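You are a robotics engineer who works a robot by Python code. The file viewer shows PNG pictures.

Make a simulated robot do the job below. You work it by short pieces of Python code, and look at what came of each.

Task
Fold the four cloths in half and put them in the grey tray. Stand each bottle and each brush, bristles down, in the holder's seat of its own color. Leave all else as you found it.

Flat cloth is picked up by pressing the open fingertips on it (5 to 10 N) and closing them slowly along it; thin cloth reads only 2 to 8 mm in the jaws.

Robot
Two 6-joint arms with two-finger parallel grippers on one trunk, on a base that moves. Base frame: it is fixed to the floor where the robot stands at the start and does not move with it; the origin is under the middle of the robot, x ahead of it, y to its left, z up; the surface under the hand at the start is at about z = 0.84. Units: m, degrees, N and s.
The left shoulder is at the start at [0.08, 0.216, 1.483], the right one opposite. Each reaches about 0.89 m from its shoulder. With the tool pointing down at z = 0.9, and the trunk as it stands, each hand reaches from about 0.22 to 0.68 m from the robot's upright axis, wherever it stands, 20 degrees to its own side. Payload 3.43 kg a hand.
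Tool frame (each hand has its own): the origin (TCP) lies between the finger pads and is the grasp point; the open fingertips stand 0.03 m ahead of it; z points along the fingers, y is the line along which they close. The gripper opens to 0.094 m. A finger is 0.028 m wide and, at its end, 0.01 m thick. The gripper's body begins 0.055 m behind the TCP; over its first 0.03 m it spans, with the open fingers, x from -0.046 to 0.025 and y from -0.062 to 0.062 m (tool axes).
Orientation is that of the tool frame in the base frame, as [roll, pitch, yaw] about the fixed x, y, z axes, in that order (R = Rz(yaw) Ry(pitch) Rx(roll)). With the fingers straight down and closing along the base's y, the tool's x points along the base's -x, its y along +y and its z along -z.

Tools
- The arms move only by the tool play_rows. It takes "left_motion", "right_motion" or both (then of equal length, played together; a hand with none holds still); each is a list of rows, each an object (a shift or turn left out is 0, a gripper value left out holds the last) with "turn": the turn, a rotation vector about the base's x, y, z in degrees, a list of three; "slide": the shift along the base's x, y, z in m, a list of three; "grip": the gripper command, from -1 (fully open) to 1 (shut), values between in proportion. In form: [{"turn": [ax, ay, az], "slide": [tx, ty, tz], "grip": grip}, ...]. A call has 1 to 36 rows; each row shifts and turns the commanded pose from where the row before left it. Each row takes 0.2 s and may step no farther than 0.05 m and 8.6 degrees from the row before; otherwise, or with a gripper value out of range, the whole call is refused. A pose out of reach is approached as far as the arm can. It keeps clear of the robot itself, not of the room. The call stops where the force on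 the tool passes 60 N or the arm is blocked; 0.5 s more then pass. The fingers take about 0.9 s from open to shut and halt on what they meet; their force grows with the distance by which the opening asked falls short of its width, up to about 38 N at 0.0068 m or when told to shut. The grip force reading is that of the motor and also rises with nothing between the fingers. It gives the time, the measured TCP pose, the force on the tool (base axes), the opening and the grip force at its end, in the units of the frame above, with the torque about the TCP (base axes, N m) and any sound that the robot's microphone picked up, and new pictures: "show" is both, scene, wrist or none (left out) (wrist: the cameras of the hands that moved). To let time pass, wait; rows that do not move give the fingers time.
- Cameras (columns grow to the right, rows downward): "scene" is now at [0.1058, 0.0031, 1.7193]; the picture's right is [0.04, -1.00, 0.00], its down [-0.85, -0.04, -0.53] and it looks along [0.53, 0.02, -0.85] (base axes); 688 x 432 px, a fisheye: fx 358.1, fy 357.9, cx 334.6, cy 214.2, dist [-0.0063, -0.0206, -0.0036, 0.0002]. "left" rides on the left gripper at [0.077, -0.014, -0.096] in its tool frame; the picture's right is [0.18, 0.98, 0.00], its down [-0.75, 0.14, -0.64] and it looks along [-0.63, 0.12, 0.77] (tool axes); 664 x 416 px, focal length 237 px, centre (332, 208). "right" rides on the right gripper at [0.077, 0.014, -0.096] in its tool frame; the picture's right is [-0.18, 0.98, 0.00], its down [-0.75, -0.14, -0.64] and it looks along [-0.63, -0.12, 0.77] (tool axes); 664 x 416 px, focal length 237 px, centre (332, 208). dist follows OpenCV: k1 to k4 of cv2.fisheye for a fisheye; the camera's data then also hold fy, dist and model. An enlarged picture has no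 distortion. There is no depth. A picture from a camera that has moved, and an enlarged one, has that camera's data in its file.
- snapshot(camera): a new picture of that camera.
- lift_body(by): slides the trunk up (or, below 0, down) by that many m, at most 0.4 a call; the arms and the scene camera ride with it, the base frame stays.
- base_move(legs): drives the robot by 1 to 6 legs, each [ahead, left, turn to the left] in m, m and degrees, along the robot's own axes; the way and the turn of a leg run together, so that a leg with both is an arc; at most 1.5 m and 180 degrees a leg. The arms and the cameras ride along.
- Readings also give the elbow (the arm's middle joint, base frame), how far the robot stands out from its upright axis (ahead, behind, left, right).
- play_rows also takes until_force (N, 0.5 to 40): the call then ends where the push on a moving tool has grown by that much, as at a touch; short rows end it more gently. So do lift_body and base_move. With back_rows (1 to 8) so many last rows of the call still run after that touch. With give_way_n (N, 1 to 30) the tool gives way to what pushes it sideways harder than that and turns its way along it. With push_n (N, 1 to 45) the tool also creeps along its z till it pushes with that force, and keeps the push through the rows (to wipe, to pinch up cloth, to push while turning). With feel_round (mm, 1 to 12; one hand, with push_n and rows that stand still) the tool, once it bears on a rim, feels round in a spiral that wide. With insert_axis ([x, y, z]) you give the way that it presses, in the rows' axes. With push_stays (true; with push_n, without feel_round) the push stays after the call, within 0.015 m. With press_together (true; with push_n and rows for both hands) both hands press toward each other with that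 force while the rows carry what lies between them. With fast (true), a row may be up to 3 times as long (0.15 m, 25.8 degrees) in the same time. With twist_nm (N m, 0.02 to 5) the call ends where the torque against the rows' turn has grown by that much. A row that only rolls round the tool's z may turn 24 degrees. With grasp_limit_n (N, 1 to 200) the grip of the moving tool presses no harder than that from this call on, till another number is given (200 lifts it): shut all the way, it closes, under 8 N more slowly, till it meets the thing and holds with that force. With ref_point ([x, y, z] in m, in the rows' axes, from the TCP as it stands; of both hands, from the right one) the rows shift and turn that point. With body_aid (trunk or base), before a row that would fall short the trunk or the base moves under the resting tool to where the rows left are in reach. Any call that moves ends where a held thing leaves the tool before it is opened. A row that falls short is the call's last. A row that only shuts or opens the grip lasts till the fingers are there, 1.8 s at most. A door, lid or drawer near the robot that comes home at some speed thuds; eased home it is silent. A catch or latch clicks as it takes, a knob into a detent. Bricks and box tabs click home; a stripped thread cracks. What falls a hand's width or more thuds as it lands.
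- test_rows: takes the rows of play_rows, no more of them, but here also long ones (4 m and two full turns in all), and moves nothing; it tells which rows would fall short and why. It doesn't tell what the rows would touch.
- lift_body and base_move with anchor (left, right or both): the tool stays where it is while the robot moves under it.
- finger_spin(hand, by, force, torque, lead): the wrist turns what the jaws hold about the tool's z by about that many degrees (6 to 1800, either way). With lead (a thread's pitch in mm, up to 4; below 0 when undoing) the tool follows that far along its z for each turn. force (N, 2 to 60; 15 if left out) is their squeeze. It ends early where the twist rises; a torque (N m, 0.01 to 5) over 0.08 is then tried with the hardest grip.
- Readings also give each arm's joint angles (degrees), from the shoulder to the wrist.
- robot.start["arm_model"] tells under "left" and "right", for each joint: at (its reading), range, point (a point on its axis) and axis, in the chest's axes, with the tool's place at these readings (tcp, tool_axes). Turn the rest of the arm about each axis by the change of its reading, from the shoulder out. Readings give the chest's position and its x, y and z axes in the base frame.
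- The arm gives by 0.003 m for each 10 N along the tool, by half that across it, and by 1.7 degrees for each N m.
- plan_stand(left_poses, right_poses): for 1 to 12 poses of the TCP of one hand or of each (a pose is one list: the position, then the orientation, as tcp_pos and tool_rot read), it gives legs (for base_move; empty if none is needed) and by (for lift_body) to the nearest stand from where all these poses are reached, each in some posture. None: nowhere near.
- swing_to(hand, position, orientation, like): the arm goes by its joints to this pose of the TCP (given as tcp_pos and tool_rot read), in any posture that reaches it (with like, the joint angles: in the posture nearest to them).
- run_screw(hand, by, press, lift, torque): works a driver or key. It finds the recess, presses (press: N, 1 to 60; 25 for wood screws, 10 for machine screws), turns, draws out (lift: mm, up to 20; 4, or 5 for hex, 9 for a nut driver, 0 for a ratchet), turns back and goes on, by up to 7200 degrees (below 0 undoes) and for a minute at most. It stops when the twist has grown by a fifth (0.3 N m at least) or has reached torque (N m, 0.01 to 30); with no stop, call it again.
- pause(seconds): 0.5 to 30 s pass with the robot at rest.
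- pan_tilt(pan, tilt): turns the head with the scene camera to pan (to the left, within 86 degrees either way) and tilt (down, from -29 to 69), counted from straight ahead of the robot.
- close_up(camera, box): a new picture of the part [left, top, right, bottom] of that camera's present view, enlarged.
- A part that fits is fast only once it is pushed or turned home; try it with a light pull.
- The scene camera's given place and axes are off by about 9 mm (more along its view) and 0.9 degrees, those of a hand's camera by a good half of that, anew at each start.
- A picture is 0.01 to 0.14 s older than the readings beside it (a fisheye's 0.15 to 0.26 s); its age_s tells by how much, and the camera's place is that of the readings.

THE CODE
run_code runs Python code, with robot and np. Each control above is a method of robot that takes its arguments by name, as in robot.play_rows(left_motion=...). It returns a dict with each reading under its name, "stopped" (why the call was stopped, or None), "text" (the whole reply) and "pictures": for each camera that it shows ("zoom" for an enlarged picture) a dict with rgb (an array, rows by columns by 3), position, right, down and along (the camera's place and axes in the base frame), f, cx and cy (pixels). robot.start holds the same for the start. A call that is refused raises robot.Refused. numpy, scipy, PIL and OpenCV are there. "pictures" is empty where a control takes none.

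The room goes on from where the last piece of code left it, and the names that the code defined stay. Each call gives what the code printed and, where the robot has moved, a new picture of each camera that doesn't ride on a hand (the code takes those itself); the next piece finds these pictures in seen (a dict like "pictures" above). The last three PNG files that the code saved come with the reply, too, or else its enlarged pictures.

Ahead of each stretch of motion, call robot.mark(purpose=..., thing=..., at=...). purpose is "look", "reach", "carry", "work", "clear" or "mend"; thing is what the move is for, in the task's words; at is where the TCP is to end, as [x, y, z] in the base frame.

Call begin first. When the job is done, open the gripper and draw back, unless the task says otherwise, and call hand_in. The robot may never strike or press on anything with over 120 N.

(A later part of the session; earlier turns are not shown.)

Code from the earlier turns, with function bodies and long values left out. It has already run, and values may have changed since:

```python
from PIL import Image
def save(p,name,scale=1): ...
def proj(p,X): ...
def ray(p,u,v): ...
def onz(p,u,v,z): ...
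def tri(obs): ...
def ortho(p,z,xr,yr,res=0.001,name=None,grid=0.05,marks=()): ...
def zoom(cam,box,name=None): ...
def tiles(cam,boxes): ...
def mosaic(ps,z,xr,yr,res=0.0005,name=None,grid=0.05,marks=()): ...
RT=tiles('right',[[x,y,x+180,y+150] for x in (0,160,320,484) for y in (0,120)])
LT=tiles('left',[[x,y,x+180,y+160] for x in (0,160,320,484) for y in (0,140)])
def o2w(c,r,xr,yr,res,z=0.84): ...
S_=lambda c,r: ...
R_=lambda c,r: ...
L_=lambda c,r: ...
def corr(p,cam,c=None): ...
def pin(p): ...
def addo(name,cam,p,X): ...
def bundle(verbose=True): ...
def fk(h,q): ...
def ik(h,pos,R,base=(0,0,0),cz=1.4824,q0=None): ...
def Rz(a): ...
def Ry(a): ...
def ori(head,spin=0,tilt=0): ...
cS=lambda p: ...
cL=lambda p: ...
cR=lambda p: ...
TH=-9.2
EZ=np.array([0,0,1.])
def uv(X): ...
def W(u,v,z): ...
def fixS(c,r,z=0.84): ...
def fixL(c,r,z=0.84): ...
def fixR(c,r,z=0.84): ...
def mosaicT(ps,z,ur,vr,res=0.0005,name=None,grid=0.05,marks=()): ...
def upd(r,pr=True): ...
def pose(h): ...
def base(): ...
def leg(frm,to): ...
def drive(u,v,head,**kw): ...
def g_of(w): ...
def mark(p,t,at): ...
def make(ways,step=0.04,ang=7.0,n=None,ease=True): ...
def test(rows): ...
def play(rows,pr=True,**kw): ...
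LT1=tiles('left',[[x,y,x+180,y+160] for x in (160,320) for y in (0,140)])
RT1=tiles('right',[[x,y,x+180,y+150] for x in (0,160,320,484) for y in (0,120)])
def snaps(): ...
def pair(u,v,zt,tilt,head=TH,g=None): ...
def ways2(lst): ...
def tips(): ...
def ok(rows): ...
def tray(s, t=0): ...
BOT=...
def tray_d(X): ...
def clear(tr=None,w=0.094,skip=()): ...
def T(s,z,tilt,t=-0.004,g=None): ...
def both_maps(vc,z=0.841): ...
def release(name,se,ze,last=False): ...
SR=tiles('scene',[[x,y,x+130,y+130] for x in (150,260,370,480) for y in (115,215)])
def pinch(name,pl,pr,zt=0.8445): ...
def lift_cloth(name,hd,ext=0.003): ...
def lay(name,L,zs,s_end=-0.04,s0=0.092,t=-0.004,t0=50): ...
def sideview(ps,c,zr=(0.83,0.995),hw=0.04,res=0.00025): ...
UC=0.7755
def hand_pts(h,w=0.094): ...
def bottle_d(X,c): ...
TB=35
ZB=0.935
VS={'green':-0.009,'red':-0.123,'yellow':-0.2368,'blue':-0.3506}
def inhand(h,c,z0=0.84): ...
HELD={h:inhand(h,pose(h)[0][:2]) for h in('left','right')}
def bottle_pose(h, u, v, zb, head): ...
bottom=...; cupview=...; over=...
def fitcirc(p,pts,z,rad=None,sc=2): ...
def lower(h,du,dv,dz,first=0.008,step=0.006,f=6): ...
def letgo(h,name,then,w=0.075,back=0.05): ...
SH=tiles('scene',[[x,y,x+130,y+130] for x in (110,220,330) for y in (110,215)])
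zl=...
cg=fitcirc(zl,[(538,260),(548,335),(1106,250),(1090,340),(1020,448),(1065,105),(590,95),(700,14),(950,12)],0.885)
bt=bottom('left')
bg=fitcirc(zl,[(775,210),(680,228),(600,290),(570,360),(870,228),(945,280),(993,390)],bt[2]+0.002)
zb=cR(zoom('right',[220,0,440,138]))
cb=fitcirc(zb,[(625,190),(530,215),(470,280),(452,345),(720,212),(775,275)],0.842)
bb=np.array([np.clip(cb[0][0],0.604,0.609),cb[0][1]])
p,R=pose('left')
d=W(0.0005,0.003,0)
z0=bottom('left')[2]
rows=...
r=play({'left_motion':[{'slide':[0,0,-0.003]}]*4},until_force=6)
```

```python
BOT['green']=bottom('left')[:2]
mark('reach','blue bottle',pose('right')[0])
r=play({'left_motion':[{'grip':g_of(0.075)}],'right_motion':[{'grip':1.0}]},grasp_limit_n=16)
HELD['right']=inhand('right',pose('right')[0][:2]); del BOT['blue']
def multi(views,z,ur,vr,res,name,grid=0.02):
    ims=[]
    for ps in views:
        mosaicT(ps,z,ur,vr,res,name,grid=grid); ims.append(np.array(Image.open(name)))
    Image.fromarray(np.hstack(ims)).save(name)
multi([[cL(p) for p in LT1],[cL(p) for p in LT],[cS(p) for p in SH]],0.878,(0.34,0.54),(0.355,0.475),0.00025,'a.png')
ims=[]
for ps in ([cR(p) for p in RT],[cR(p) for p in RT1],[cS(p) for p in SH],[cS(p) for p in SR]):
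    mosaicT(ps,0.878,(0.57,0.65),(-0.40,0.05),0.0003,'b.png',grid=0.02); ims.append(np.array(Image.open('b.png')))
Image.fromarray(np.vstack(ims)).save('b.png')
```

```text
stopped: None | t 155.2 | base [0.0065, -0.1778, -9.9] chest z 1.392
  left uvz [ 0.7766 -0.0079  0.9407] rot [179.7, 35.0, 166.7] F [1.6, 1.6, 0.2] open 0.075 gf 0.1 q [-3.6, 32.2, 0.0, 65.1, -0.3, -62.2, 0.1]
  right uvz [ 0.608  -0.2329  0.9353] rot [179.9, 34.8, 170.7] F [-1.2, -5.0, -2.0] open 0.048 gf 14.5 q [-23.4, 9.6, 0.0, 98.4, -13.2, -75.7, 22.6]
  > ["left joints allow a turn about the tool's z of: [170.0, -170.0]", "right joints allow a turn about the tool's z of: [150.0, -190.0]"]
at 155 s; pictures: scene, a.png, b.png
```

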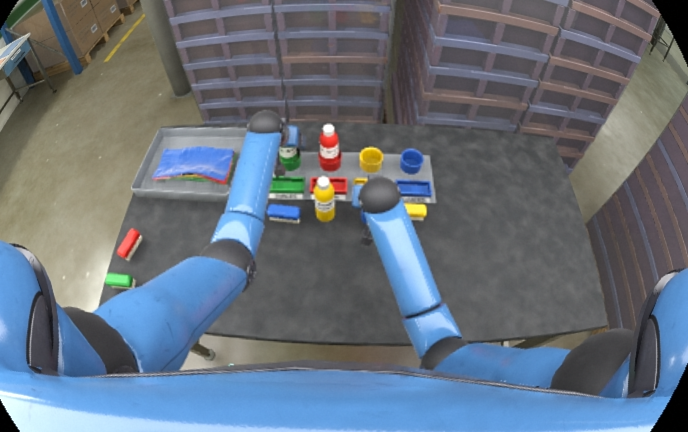

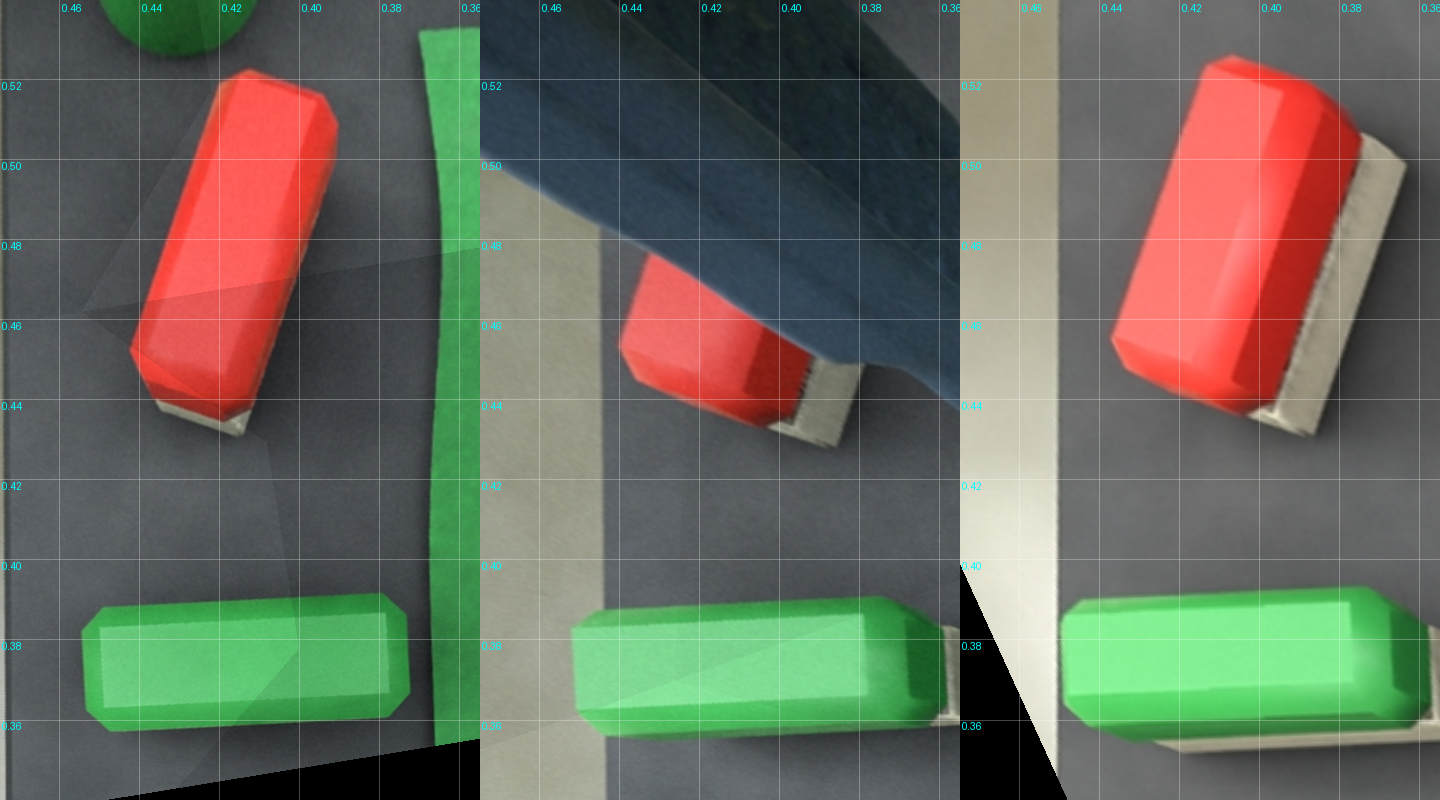

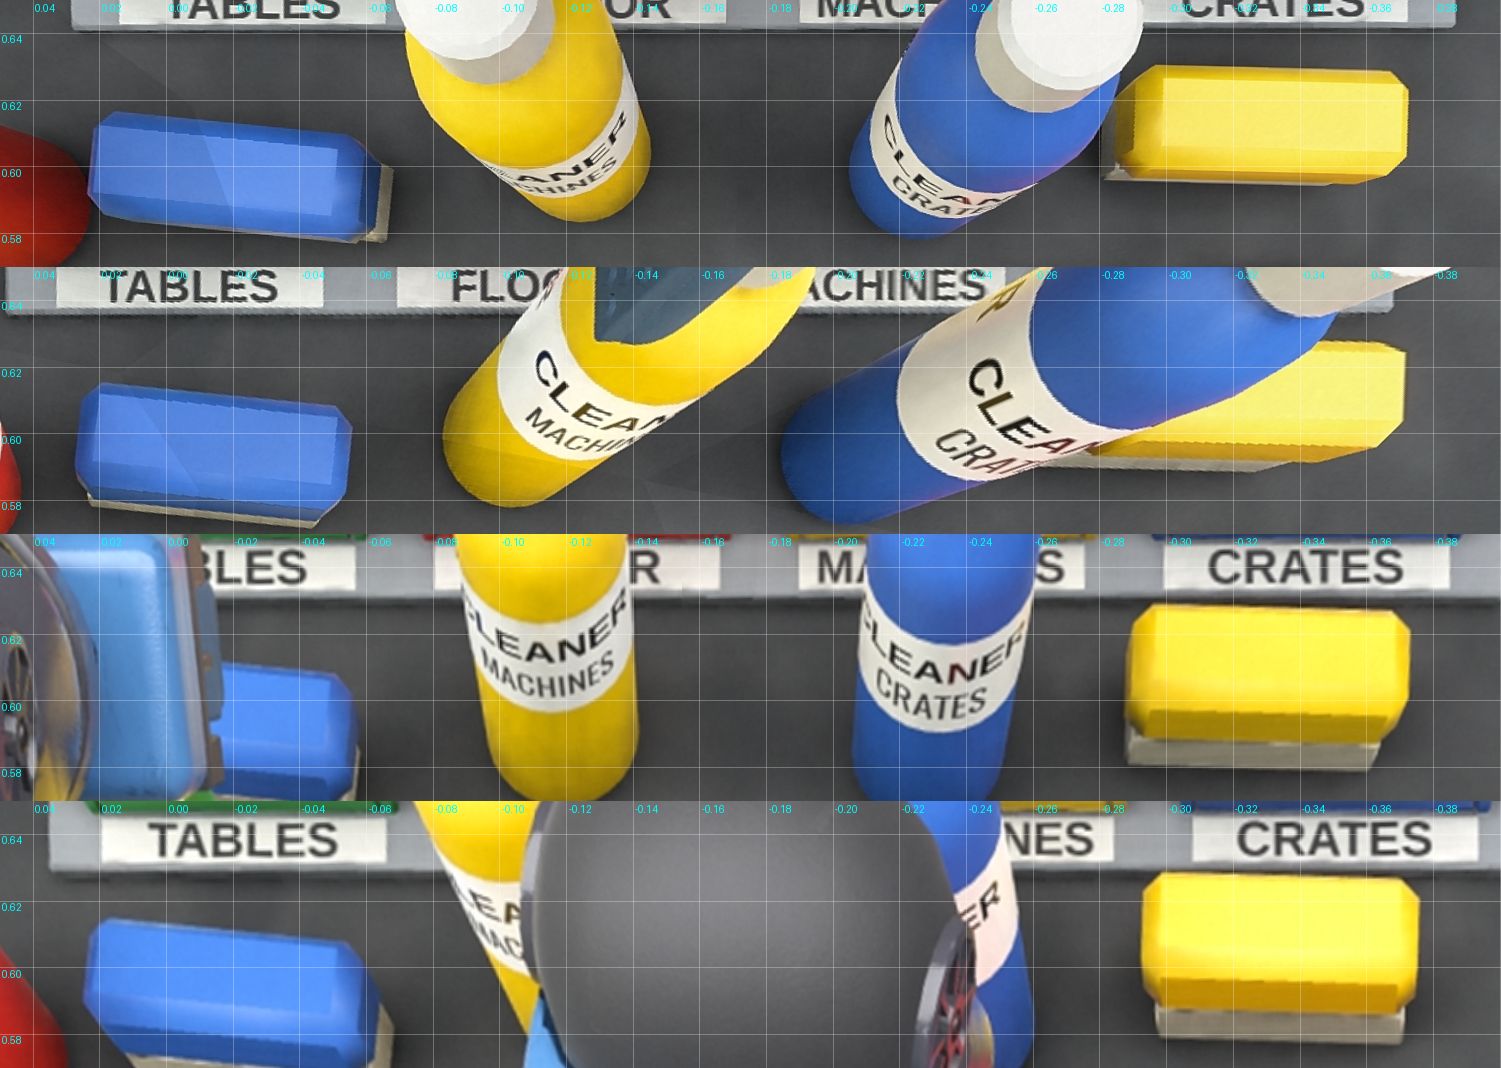

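```python
UC=0.7785
BR={'green':(0.3755,0.4135,2.8),'red':(0.481,0.4155,71.5),'blue':(0.5995,-0.015,-5.4),'yellow':(0.6155,-0.335,-1.5)}
ZG=0.8885; WB=0.056
p,R=pose('left'); gu,gv,ga=BR['green']
rows=make({'left':[(p-R[:,2]*0.05+EZ*0.012,R,None),(W(0.68,0.06,1.02),ori(TH-4,-12,30),g_of(0.07)),(W(0.52,0.27,1.0),ori(TH,-50,12),g_of(WB)),(W(gu+0.012,gv-0.012,0.965),ori(TH,-82,1),g_of(WB)),(W(gu,gv,0.935),ori(TH,ga-90,0),g_of(WB))],
           'right':[bottle_pose('right',bb[0],bb[1],0.875,TH),bottle_pose('right',0.635,-0.25,0.915,TH),bottle_pose('right',0.725,-0.32,0.925,TH),bottle_pose('right',UC-0.005,VS['blue'],0.912,TH),bottle_pose('right',UC,VS['blue'],0.9,TH)]},step=0.042,ang=7.5)
clear(w=0.075); print(len(rows['left_motion']))
if ok(rows):
    mark('carry','blue bottle',bottle_pose('right',UC,VS['blue'],0.846,TH)[0])
    r=play(rows)
    a,b=snaps()
    cupview('right','blue'); zr=cR(zoom('right',[220,0,440,138]))
    zl=cL(zoom('left',[200,40,460,230])); mosaicT([zl],0.879,(gu-0.05,gu+0.05),(gv-0.07,gv+0.07),0.0002,'b.png',grid=0.01,marks=[(gu,gv)])
```

```text
left {'red': (0.032, 1), 'green': (0.011, 0)}
right {'yellow': (0.037, 2)}
18
TEST: left hand would fall short: row 13, 14 (row 13: joint 5 at its end (1 is at the shoulder); short by 0.011 m and 2.0 degrees; another posture of the arm reaches the last pose; with body_aid the robot looks for a place from which the rows are in reach)
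at 155 s; pictures: scene
```

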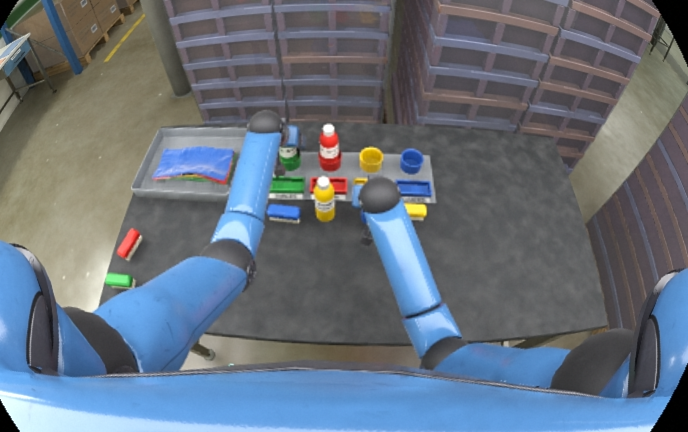

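```python
rows=make({'left':[(p-R[:,2]*0.05+EZ*0.012,R,None),(W(0.675,0.06,1.01),ori(TH-4,-12,30),g_of(0.07)),(W(0.52,0.27,0.975),ori(TH,-50,14),g_of(WB)),(W(gu+0.015,gv-0.012,0.948),ori(TH,-82,3),g_of(WB)),(W(gu,gv,0.93),ori(TH,ga-90,0),g_of(WB))],
           'right':[bottle_pose('right',bb[0],bb[1],0.875,TH),bottle_pose('right',0.635,-0.25,0.915,TH),bottle_pose('right',0.725,-0.32,0.925,TH),bottle_pose('right',UC-0.005,VS['blue'],0.912,TH),bottle_pose('right',UC,VS['blue'],0.9,TH)]},step=0.042,ang=7.5)
clear(w=0.075); print(len(rows['left_motion']))
def brushmap(h,u,v,name='b.png',z=0.879):
    zz=corr(zoom(h,[190,10,470,230]),h); mosaicT([zz],z,(u-0.06,u+0.06),(v-0.07,v+0.07),0.0002,name,grid=0.01,marks=[(u,v)]); return zz
if ok(rows):
    mark('carry','blue bottle',bottle_pose('right',UC,VS['blue'],0.846,TH)[0])
    r=play(rows)
    a,b=snaps()
    cupview('right','blue'); zr=cR(zoom('right',[220,0,440,138]))
    zl=brushmap('left',gu,gv)
```

```text
left {'red': (0.032, 1), 'green': (0.011, 0)}
right {'yellow': (0.037, 2)}
18
stopped: None | t 159.3 | base [0.0065, -0.1778, -9.9] chest z 1.392
  left uvz [0.3757 0.4135 0.9297] rot [-179.9, -0.2, 83.4] F [0.1, 1.3, 1.0] open 0.0568 gf 0.1 q [55.8, 17.7, 0.0, 92.9, -0.1, -110.4, -142.8]
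  right uvz [ 0.7781 -0.3501  0.9948] rot [179.9, 35.0, 170.7] F [-1.5, -2.5, -4.8] open 0.0467 gf 14.1 q [-4.9, 34.0, 0.0, 71.8, -2.6, -70.9, 4.6]
  > ["left joints allow a turn about the tool's z of: [30.0, -310.0]", "right joints allow a turn about the tool's z of: [160.0, -170.0]"]
at 159 s; pictures: scene, w.png, a.png, b.png
```

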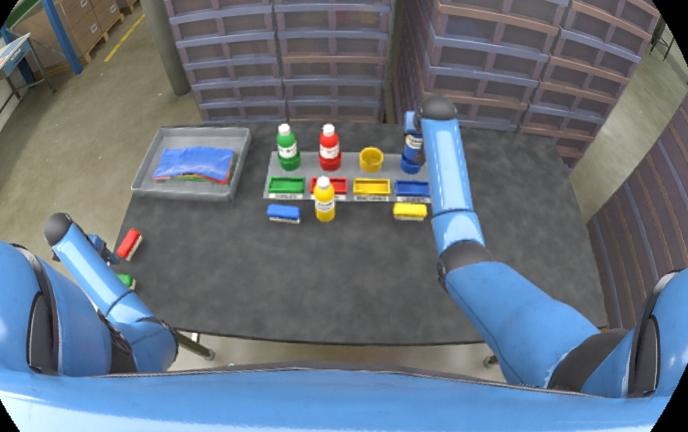

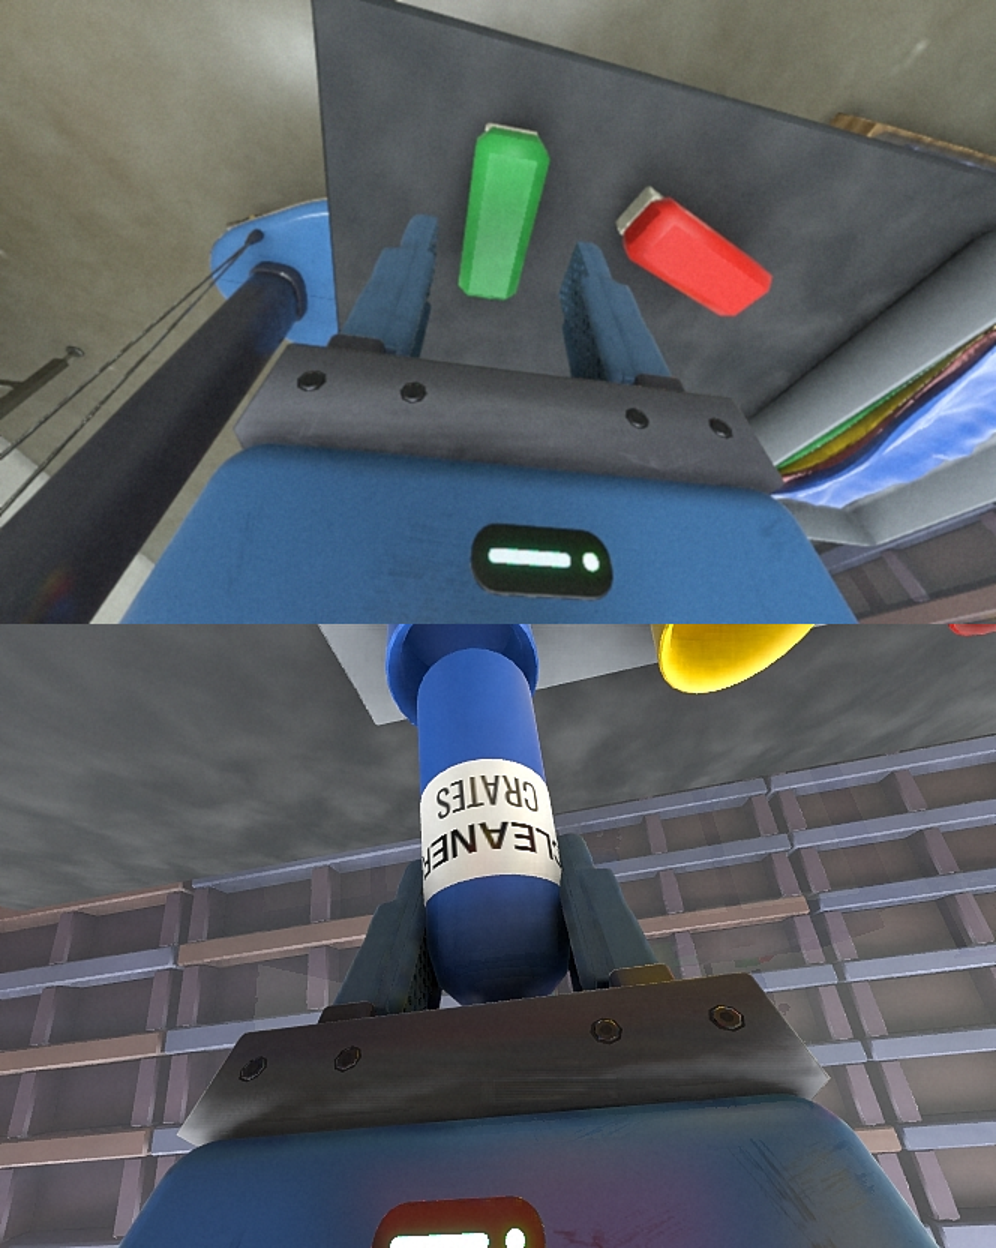

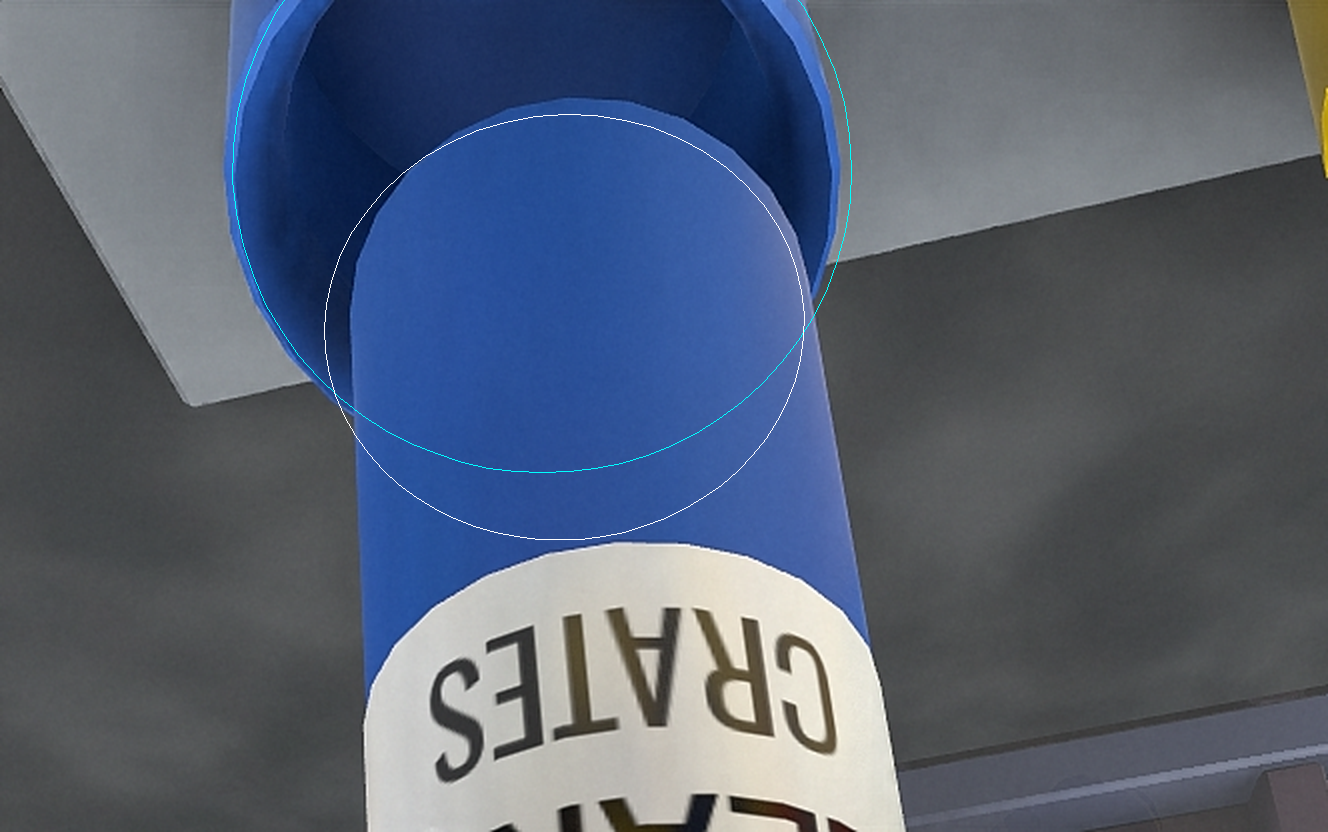

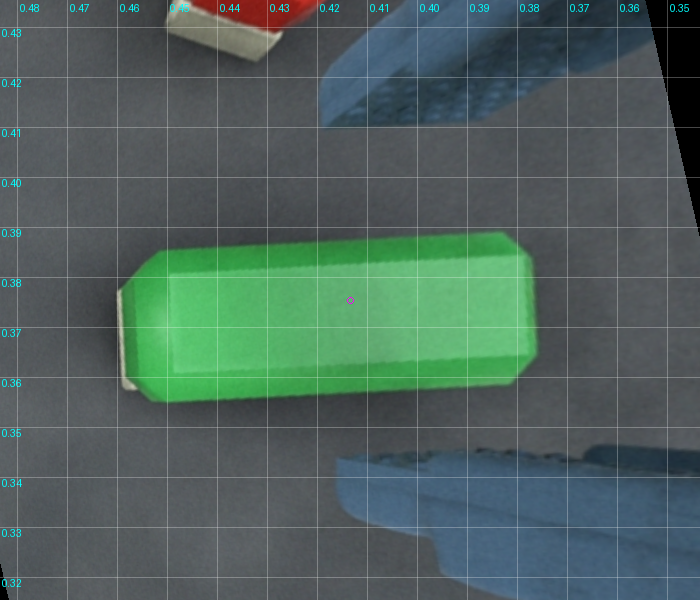

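```python
cc=fitcirc(zr,[(231,200),(255,305),(290,355),(345,410),(838,180),(828,260),(818,80),(783,0),(285,0),(243,95)],0.885); print(cc)
bt=bottom('right'); print(uv(bt))
for dz in (0.002,-0.001,-0.004):
    print(dz,fitcirc(zr,[(570,98),(630,101),(685,120),(770,190),(797,238),(510,110),(450,138),(380,210),(357,262),(351,315)],bt[2]+dz)[:2],
      fitcirc(zr,[(620,543),(690,545),(750,557),(803,581),(550,555),(487,577),(400,640),(370,688),(845,613)],bt[2]+dz+0.043)[:2])
zs=zoom('scene',[385,100,445,185],'a.png')
```

```text
(array([ 0.779 , -0.3517,  0.885 ]), np.float64(0.03140110956517345), array([-0.0002,  0.0004, -0.    , -0.    , -0.0001, -0.    , -0.0003,  0.0004,  0.0001, -0.0003]))
[ 0.7784 -0.3501  0.8995]
0.002 (array([ 0.7768, -0.3483,  0.9015]), np.float64(0.02258880484088983)) (array([ 0.7813, -0.3492,  0.9445]), np.float64(0.024104135196264396))
-0.001 (array([ 0.7794, -0.3486,  0.8985]), np.float64(0.023120758394071326)) (array([ 0.7855, -0.3496,  0.9415]), np.float64(0.02496100252875985))
-0.004 (array([ 0.7821, -0.3489,  0.8955]), np.float64(0.023652711947152724)) (array([ 0.7897, -0.3501,  0.9385]), np.float64(0.025817869861331003))
at 159 s; pictures: a.png
```

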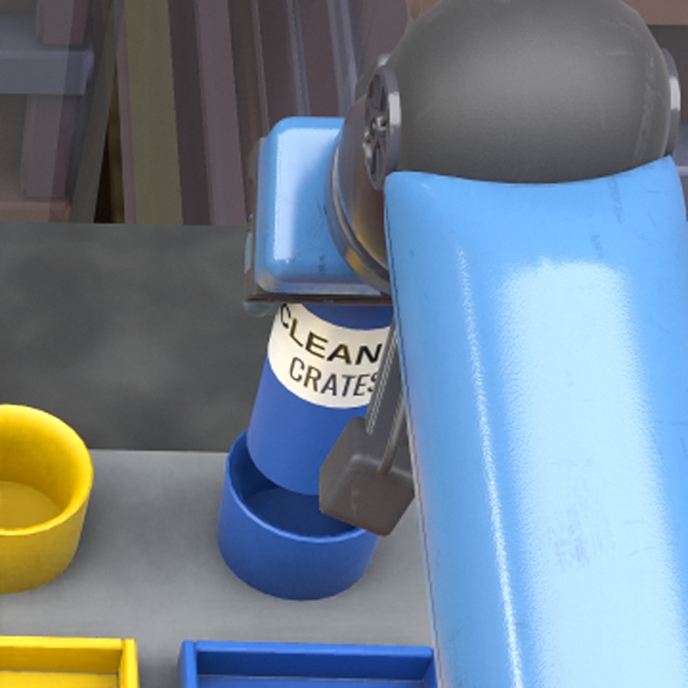

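```python
p,R=pose('right'); d=W(-0.001,-0.003,0); z0=bottom('right')[2]
gu,gv,ga=0.3727,0.4138,3.2
rows=make({'right':[(p+d+EZ*(0.893-z0),R),(p+d+EZ*(0.856-z0),R)],
           'left':[(W(gu,gv,0.922),ori(TH,ga-90,0)),(W(gu,gv,ZG),ori(TH,ga-90,0))]},step=0.016); clear(w=0.056)
assert ok(rows)
r=play(rows,pr=False); assert not r['stopped']
r=play({'right_motion':[{'slide':[0,0,-0.003]}]*5},until_force=6)
print(uv(bottom('right')))
a,b=snaps()
```

```text
right {}
left {'table': (0.018, 5)}
stopped: stopped in row 5 (right hand): the force on the tool changed by as much as was asked; the commanded pose now lies on the row's line, as far along as the tool got | t 162.4 | base [0.0065, -0.1779, -9.9] chest z 1.3919
  left uvz [0.3724 0.4144 0.8885] rot [-179.9, 0.3, 83.9] F [-1.0, 2.1, -0.6] open 0.0568 gf 0.2 q [56.3, 16.6, 0.0, 87.0, 0.1, -103.8, -142.7]
  right uvz [ 0.7781 -0.353   0.9431] rot [179.9, 35.0, 170.7] F [-1.5, -2.9, -2.2] open 0.0467 gf 15.1 q [-4.6, 33.1, 0.0, 64.0, -2.6, -62.2, 4.7]
  > ["right joints allow a turn about the tool's z of: [160.0, -170.0]", "stopped in row 5 (right hand): the force on the tool changed by as much as was asked; the commanded pose now lies on the row's line, as far along as the tool got"]
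[ 0.7784 -0.353   0.8478]
at 162 s; pictures: scene, w.png
```

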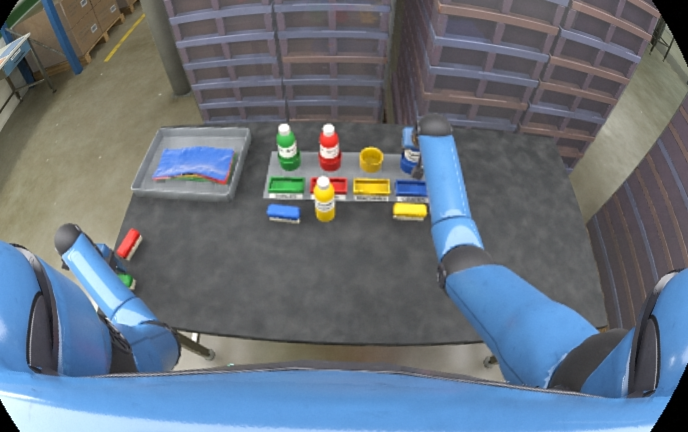

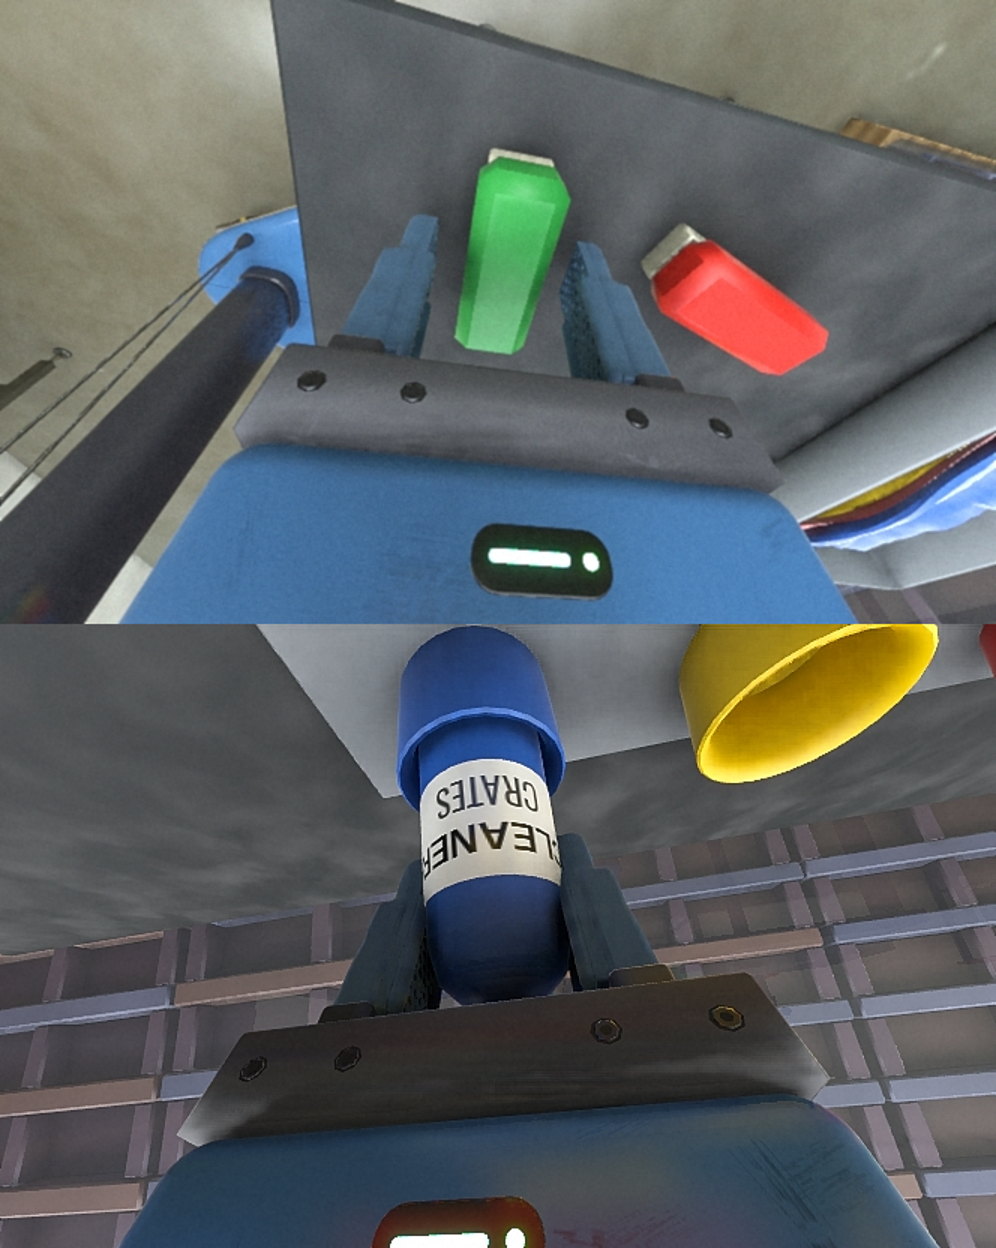

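```python
BOT['blue']=W(0.779,-0.3517,0)[:2]
mark('reach','green brush',pose('left')[0])
r=play({'right_motion':[{'grip':g_of(0.075)}],'left_motion':[{'grip':1.0}]},grasp_limit_n=20)
assert 0.025<r['left_opening']<0.036
def brush_inhand(h,u,v,a):
    p,R=pose(h); return R.T@(W(u,v,0.84)-p),R.T@Rz(TH+a)
HB={'left':brush_inhand('left',gu,gv,ga)}
def brush_pose(h,u,v,zb,a=0,tilt=0):
    o,M=HB[h]; R=Rz(TH)@Ry(-tilt)@Rz(a)@M.T; return W(u,v,zb)-R@o,R
yb=uv(np.r_[BOT['yellow'],0]); yb[0]+=0.002; BOT['yellow']=W(yb[0],yb[1],0)[:2]
p,R=pose('right')
rows=make({'right':[(p-R[:,2]*0.05+EZ*0.012,R,None),(W(0.67,-0.31,1.03),ori(TH,0,TB),g_of(0.085)),(W(0.575,-0.19,1.04),ori(TH+5,0,TB),-1),(W(yb[0]-0.046,yb[1]-0.012,1.022),ori(TH+10,0,TB),-1),(W(yb[0]-0.045,yb[1]-0.008,0.985),ori(TH+10,0,TB),-1)],
           'left':[brush_pose('left',gu,gv,0.87,ga),brush_pose('left',0.405,0.385,0.898,2),brush_pose('left',0.48,0.29,0.902,1),brush_pose('left',0.54,0.215,0.902,0),brush_pose('left',0.56,0.19,0.902,0)]},step=0.042,ang=7.5)
clear(w=0.085)
if ok(rows):
    mark('reach','yellow bottle',W(yb[0],yb[1],ZB))
    r=play(rows)
    a,b=snaps()
    zb=cR(zoom('right',[220,0,440,138])); over(zb,[(BOT['yellow'],0.842,0.0236,'cyan')],'a.png')
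```

```text
stopped: None | t 164.1 | base [0.0065, -0.1778, -9.9] chest z 1.392
  left uvz [0.3723 0.4148 0.8892] rot [-179.9, 0.3, 84.0] F [-1.5, 1.3, 0.2] open 0.0312 gf 17.9 q [56.3, 16.7, 0.0, 86.9, 0.1, -103.9, -142.6]
  right uvz [ 0.777  -0.3531  0.9428] rot [179.9, 35.0, 170.7] F [-1.2, -2.9, -1.4] open 0.0747 gf 0.1 q [-4.6, 33.0, 0.0, 64.2, -2.6, -62.2, 4.7]
  > ["left joints allow a turn about the tool's z of: [30.0, -310.0]", "right joints allow a turn about the tool's z of: [160.0, -170.0]"]
right {'yellow': (0.027, 13), 'blue': (0.013, 0)}
left {'tray': (0.042, 13), 'table': (0.019, 0)}
stopped: None | t 167.9 | base [0.0065, -0.1778, -9.9] chest z 1.392
  left uvz [0.5597 0.1905 0.9502] rot [179.9, 0.3, 80.8] F [0.7, 1.8, -1.3] open 0.0312 gf 17.6 q [19.6, 20.6, 0.0, 92.4, 0.4, -113.0, -108.9]
  right uvz [ 0.5705 -0.1256  0.9858] rot [-179.8, 35.1, -179.0] F [-1.5, -2.2, 0.2] open 0.0922 gf 0.2 q [-36.4, 13.4, 0.0, 102.6, -14.7, -83.9, 23.1]
  > ["left joints allow a turn about the tool's z of: [60.0, -280.0]", "right joints allow a turn about the tool's z of: [150.0, -190.0]"]
at 168 s; pictures: scene, w.png, a.png
```

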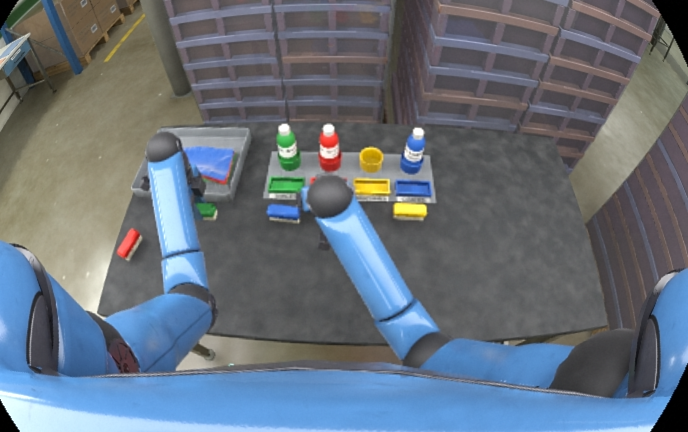

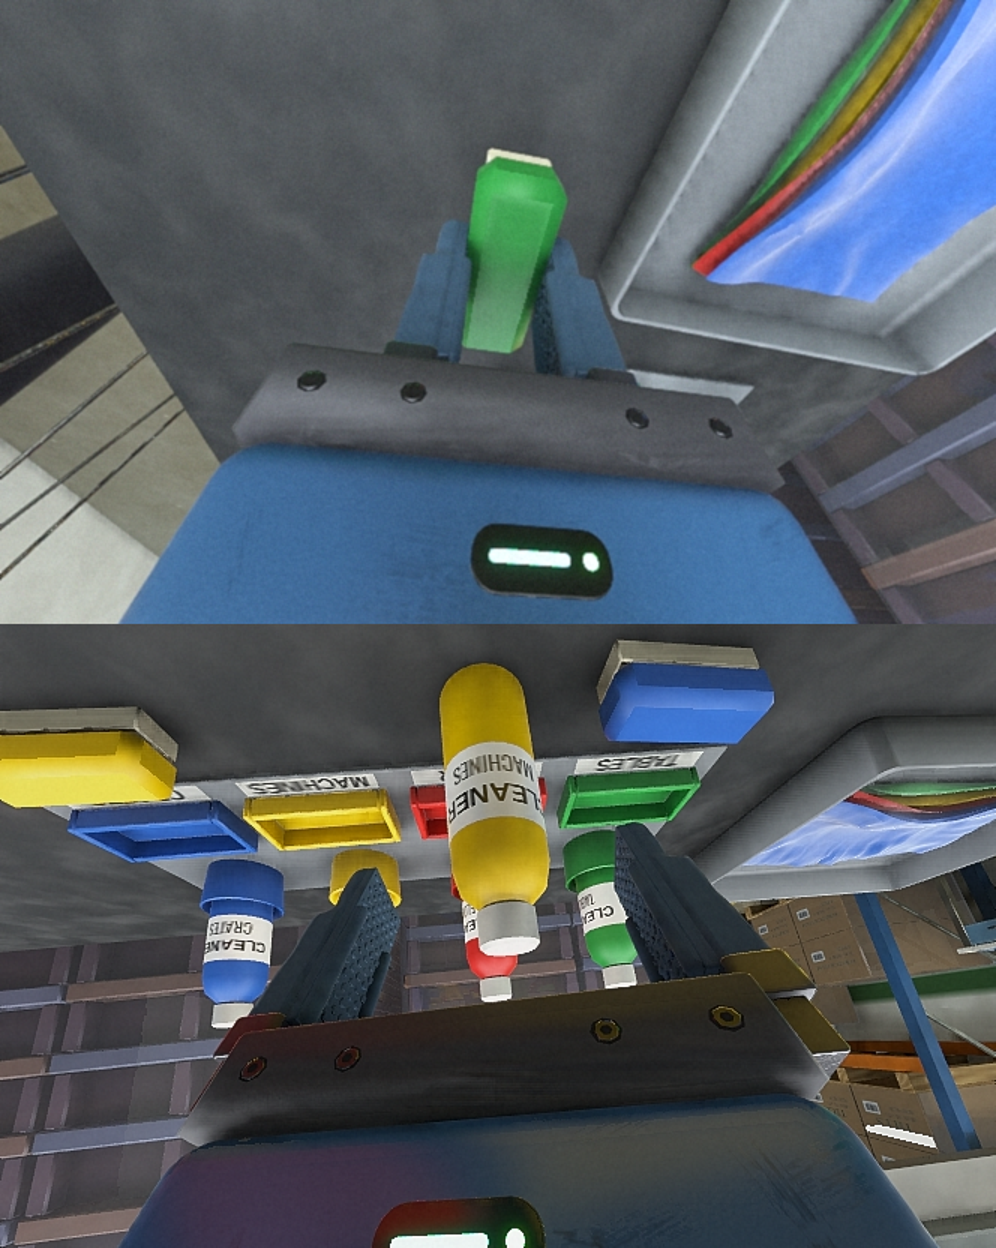

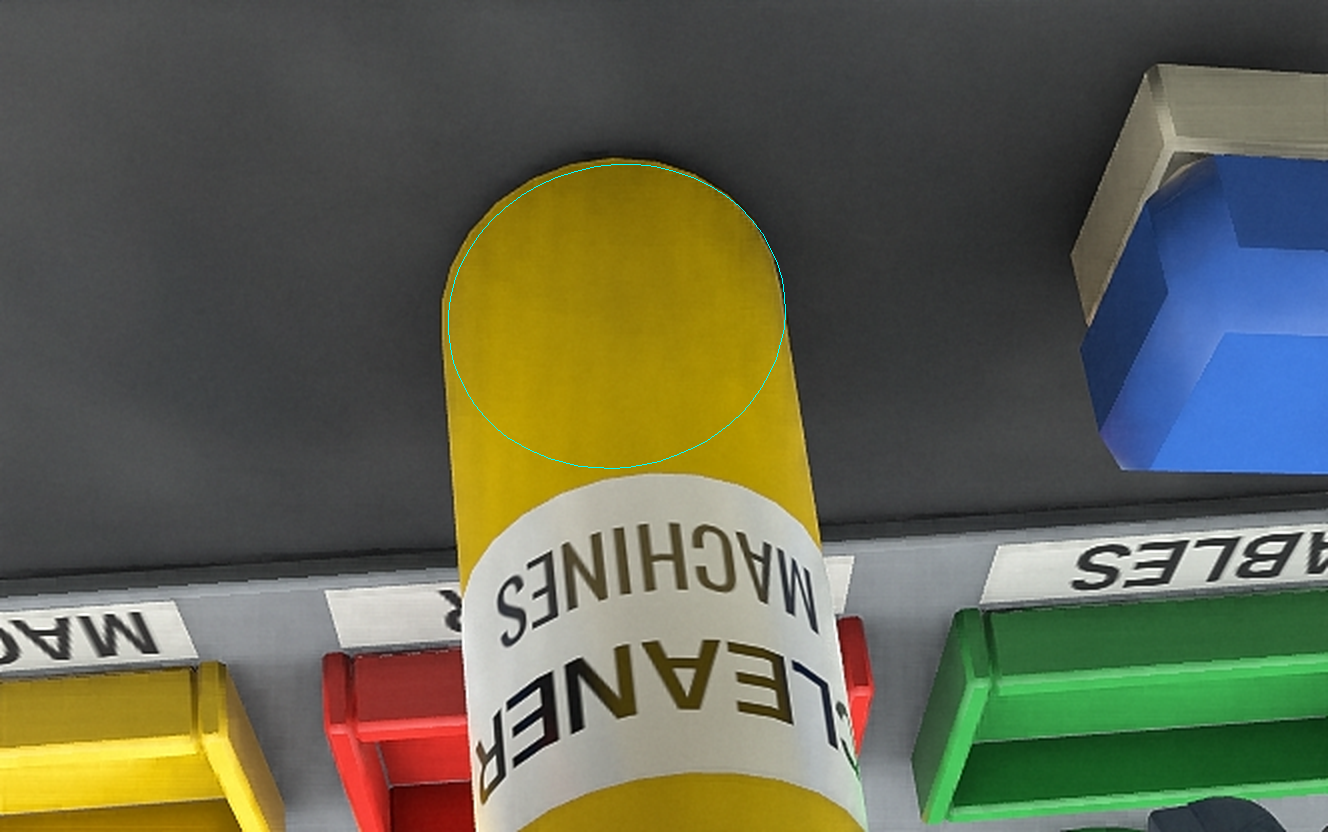

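```python
yb=np.array([yb[0]-0.0005,yb[1]-0.0005]); US=0.6955
rows=make({'right':[(W(*yb,0.933),ori(TH+10,0,TB),g_of(0.072))]},step=0.022); clear(w=0.072); assert ok(rows)
r=play(rows,pr=False); assert not r['stopped']
r=play({'right_motion':[{'grip':1.0}]},grasp_limit_n=18)
assert 0.044<r['right_opening']<0.051
HELD['right']=inhand('right',pose('right')[0][:2]); del BOT['yellow']
rows=make({'right':[bottle_pose('right',*yb,0.875,TH+10),bottle_pose('right',0.64,-0.15,0.915,TH+10),bottle_pose('right',0.72,-0.225,0.925,TH+8),bottle_pose('right',UC-0.005,VS['yellow'],0.912,TH+5),bottle_pose('right',UC,VS['yellow']-0.0005,0.9,TH+5)],
           'left':[brush_pose('left',0.565,0.18,0.902),brush_pose('left',0.60,0.13,0.905),brush_pose('left',0.665,0.045,0.90),brush_pose('left',US-0.002,0.0,0.886),brush_pose('left',US,VS['green'],0.872)]},step=0.036)
clear(w=0.048)
def rect(p,c,a,l,w,D,sc,col):
    Rr=Rz(TH+a); X=np.array([c+Rr@np.array([sx*w/2,sy*l/2,0]) for sx,sy in[(1,1),(1,-1),(-1,-1),(-1,1),(1,1)]])
    D.line([tuple(x) for x in proj(p,X)*sc+(sc-1)/2],fill=col,width=1)
def brush_now(h):
    p,R=pose(h); o,M=HB[h]; B=R@M; return p+R@o,np.degrees(np.arctan2(B[1,0],B[0,0]))-TH
def seatview(h,col,name='b.png'):
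    z=corr(zoom(h,[210,40,460,200]),h); c,a=brush_now(h); print('brush',uv(c),a)
    ims=[]
    for zz,ctr,l,w in ((0.859,W(US,VS[col],0),0.088,0.037),(c[2],c,0.076,0.025)):
        k=uv(ctr); mosaicT([z],zz,(US-0.04,US+0.04),(VS[col]-0.065,VS[col]+0.065),0.0002,name,grid=0.01,marks=[(k[0]+sx*w/2,k[1]+sy*l/2) for sx in(-1,1) for sy in(-1,1)]); ims.append(np.array(Image.open(name)))
    Image.fromarray(np.hstack(ims)).save(name); return z
if ok(rows):
    mark('carry','yellow bottle and green brush',bottle_pose('right',UC,VS['yellow'],0.846,TH+5)[0])
    r=play(rows)
    a,b=snaps()
    cupview('right','yellow'); zr=cR(zoom('right',[220,0,440,138]))
    zl=seatview('left','green')
```

```text
right {'yellow': (0.005, 6)}
stopped: None | t 172.7 | base [0.0065, -0.1779, -9.9] chest z 1.392
  left uvz [0.5597 0.1904 0.9503] rot [179.9, 0.3, 80.8] F [0.6, 1.8, -1.4] open 0.0312 gf 18.2 q [19.6, 20.6, 0.0, 92.3, 0.4, -113.0, -108.9]
  right uvz [ 0.6131 -0.1179  0.933 ] rot [179.8, 34.8, -179.4] F [-0.3, -4.6, -1.7] open 0.0495 gf 17.8 q [-33.9, 17.6, 0.0, 86.9, -13.7, -72.4, 23.9]
  > ["right joints allow a turn about the tool's z of: [140.0, -190.0]"]
right {}
left {'green': (0.016, 10), 'tray': (0.036, 4)}
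stopped: None | t 175.3 | base [0.0064, -0.1778, -9.9] chest z 1.392
  left uvz [ 0.6952 -0.0079  0.9213] rot [-179.9, 0.2, 80.8] F [-2.2, 0.8, -1.0] open 0.0312 gf 17.6 q [-4.0, 40.0, 0.0, 54.7, 0.2, -94.7, -85.5]
  right uvz [ 0.7787 -0.2369  0.9927] rot [179.7, 34.8, 175.7] F [-0.9, -2.9, -3.3] open 0.0465 gf 18.9 q [-15.3, 37.5, 0.0, 65.4, -5.7, -68.4, 10.2]
  > ["left joints allow a turn about the tool's z of: [80.0, -250.0]", "right joints allow a turn about the tool's z of: [160.0, -180.0]"]
brush [ 0.6956 -0.0087  0.8721] 0.0
at 175 s; pictures: scene, w.png, a.png, b.png
```

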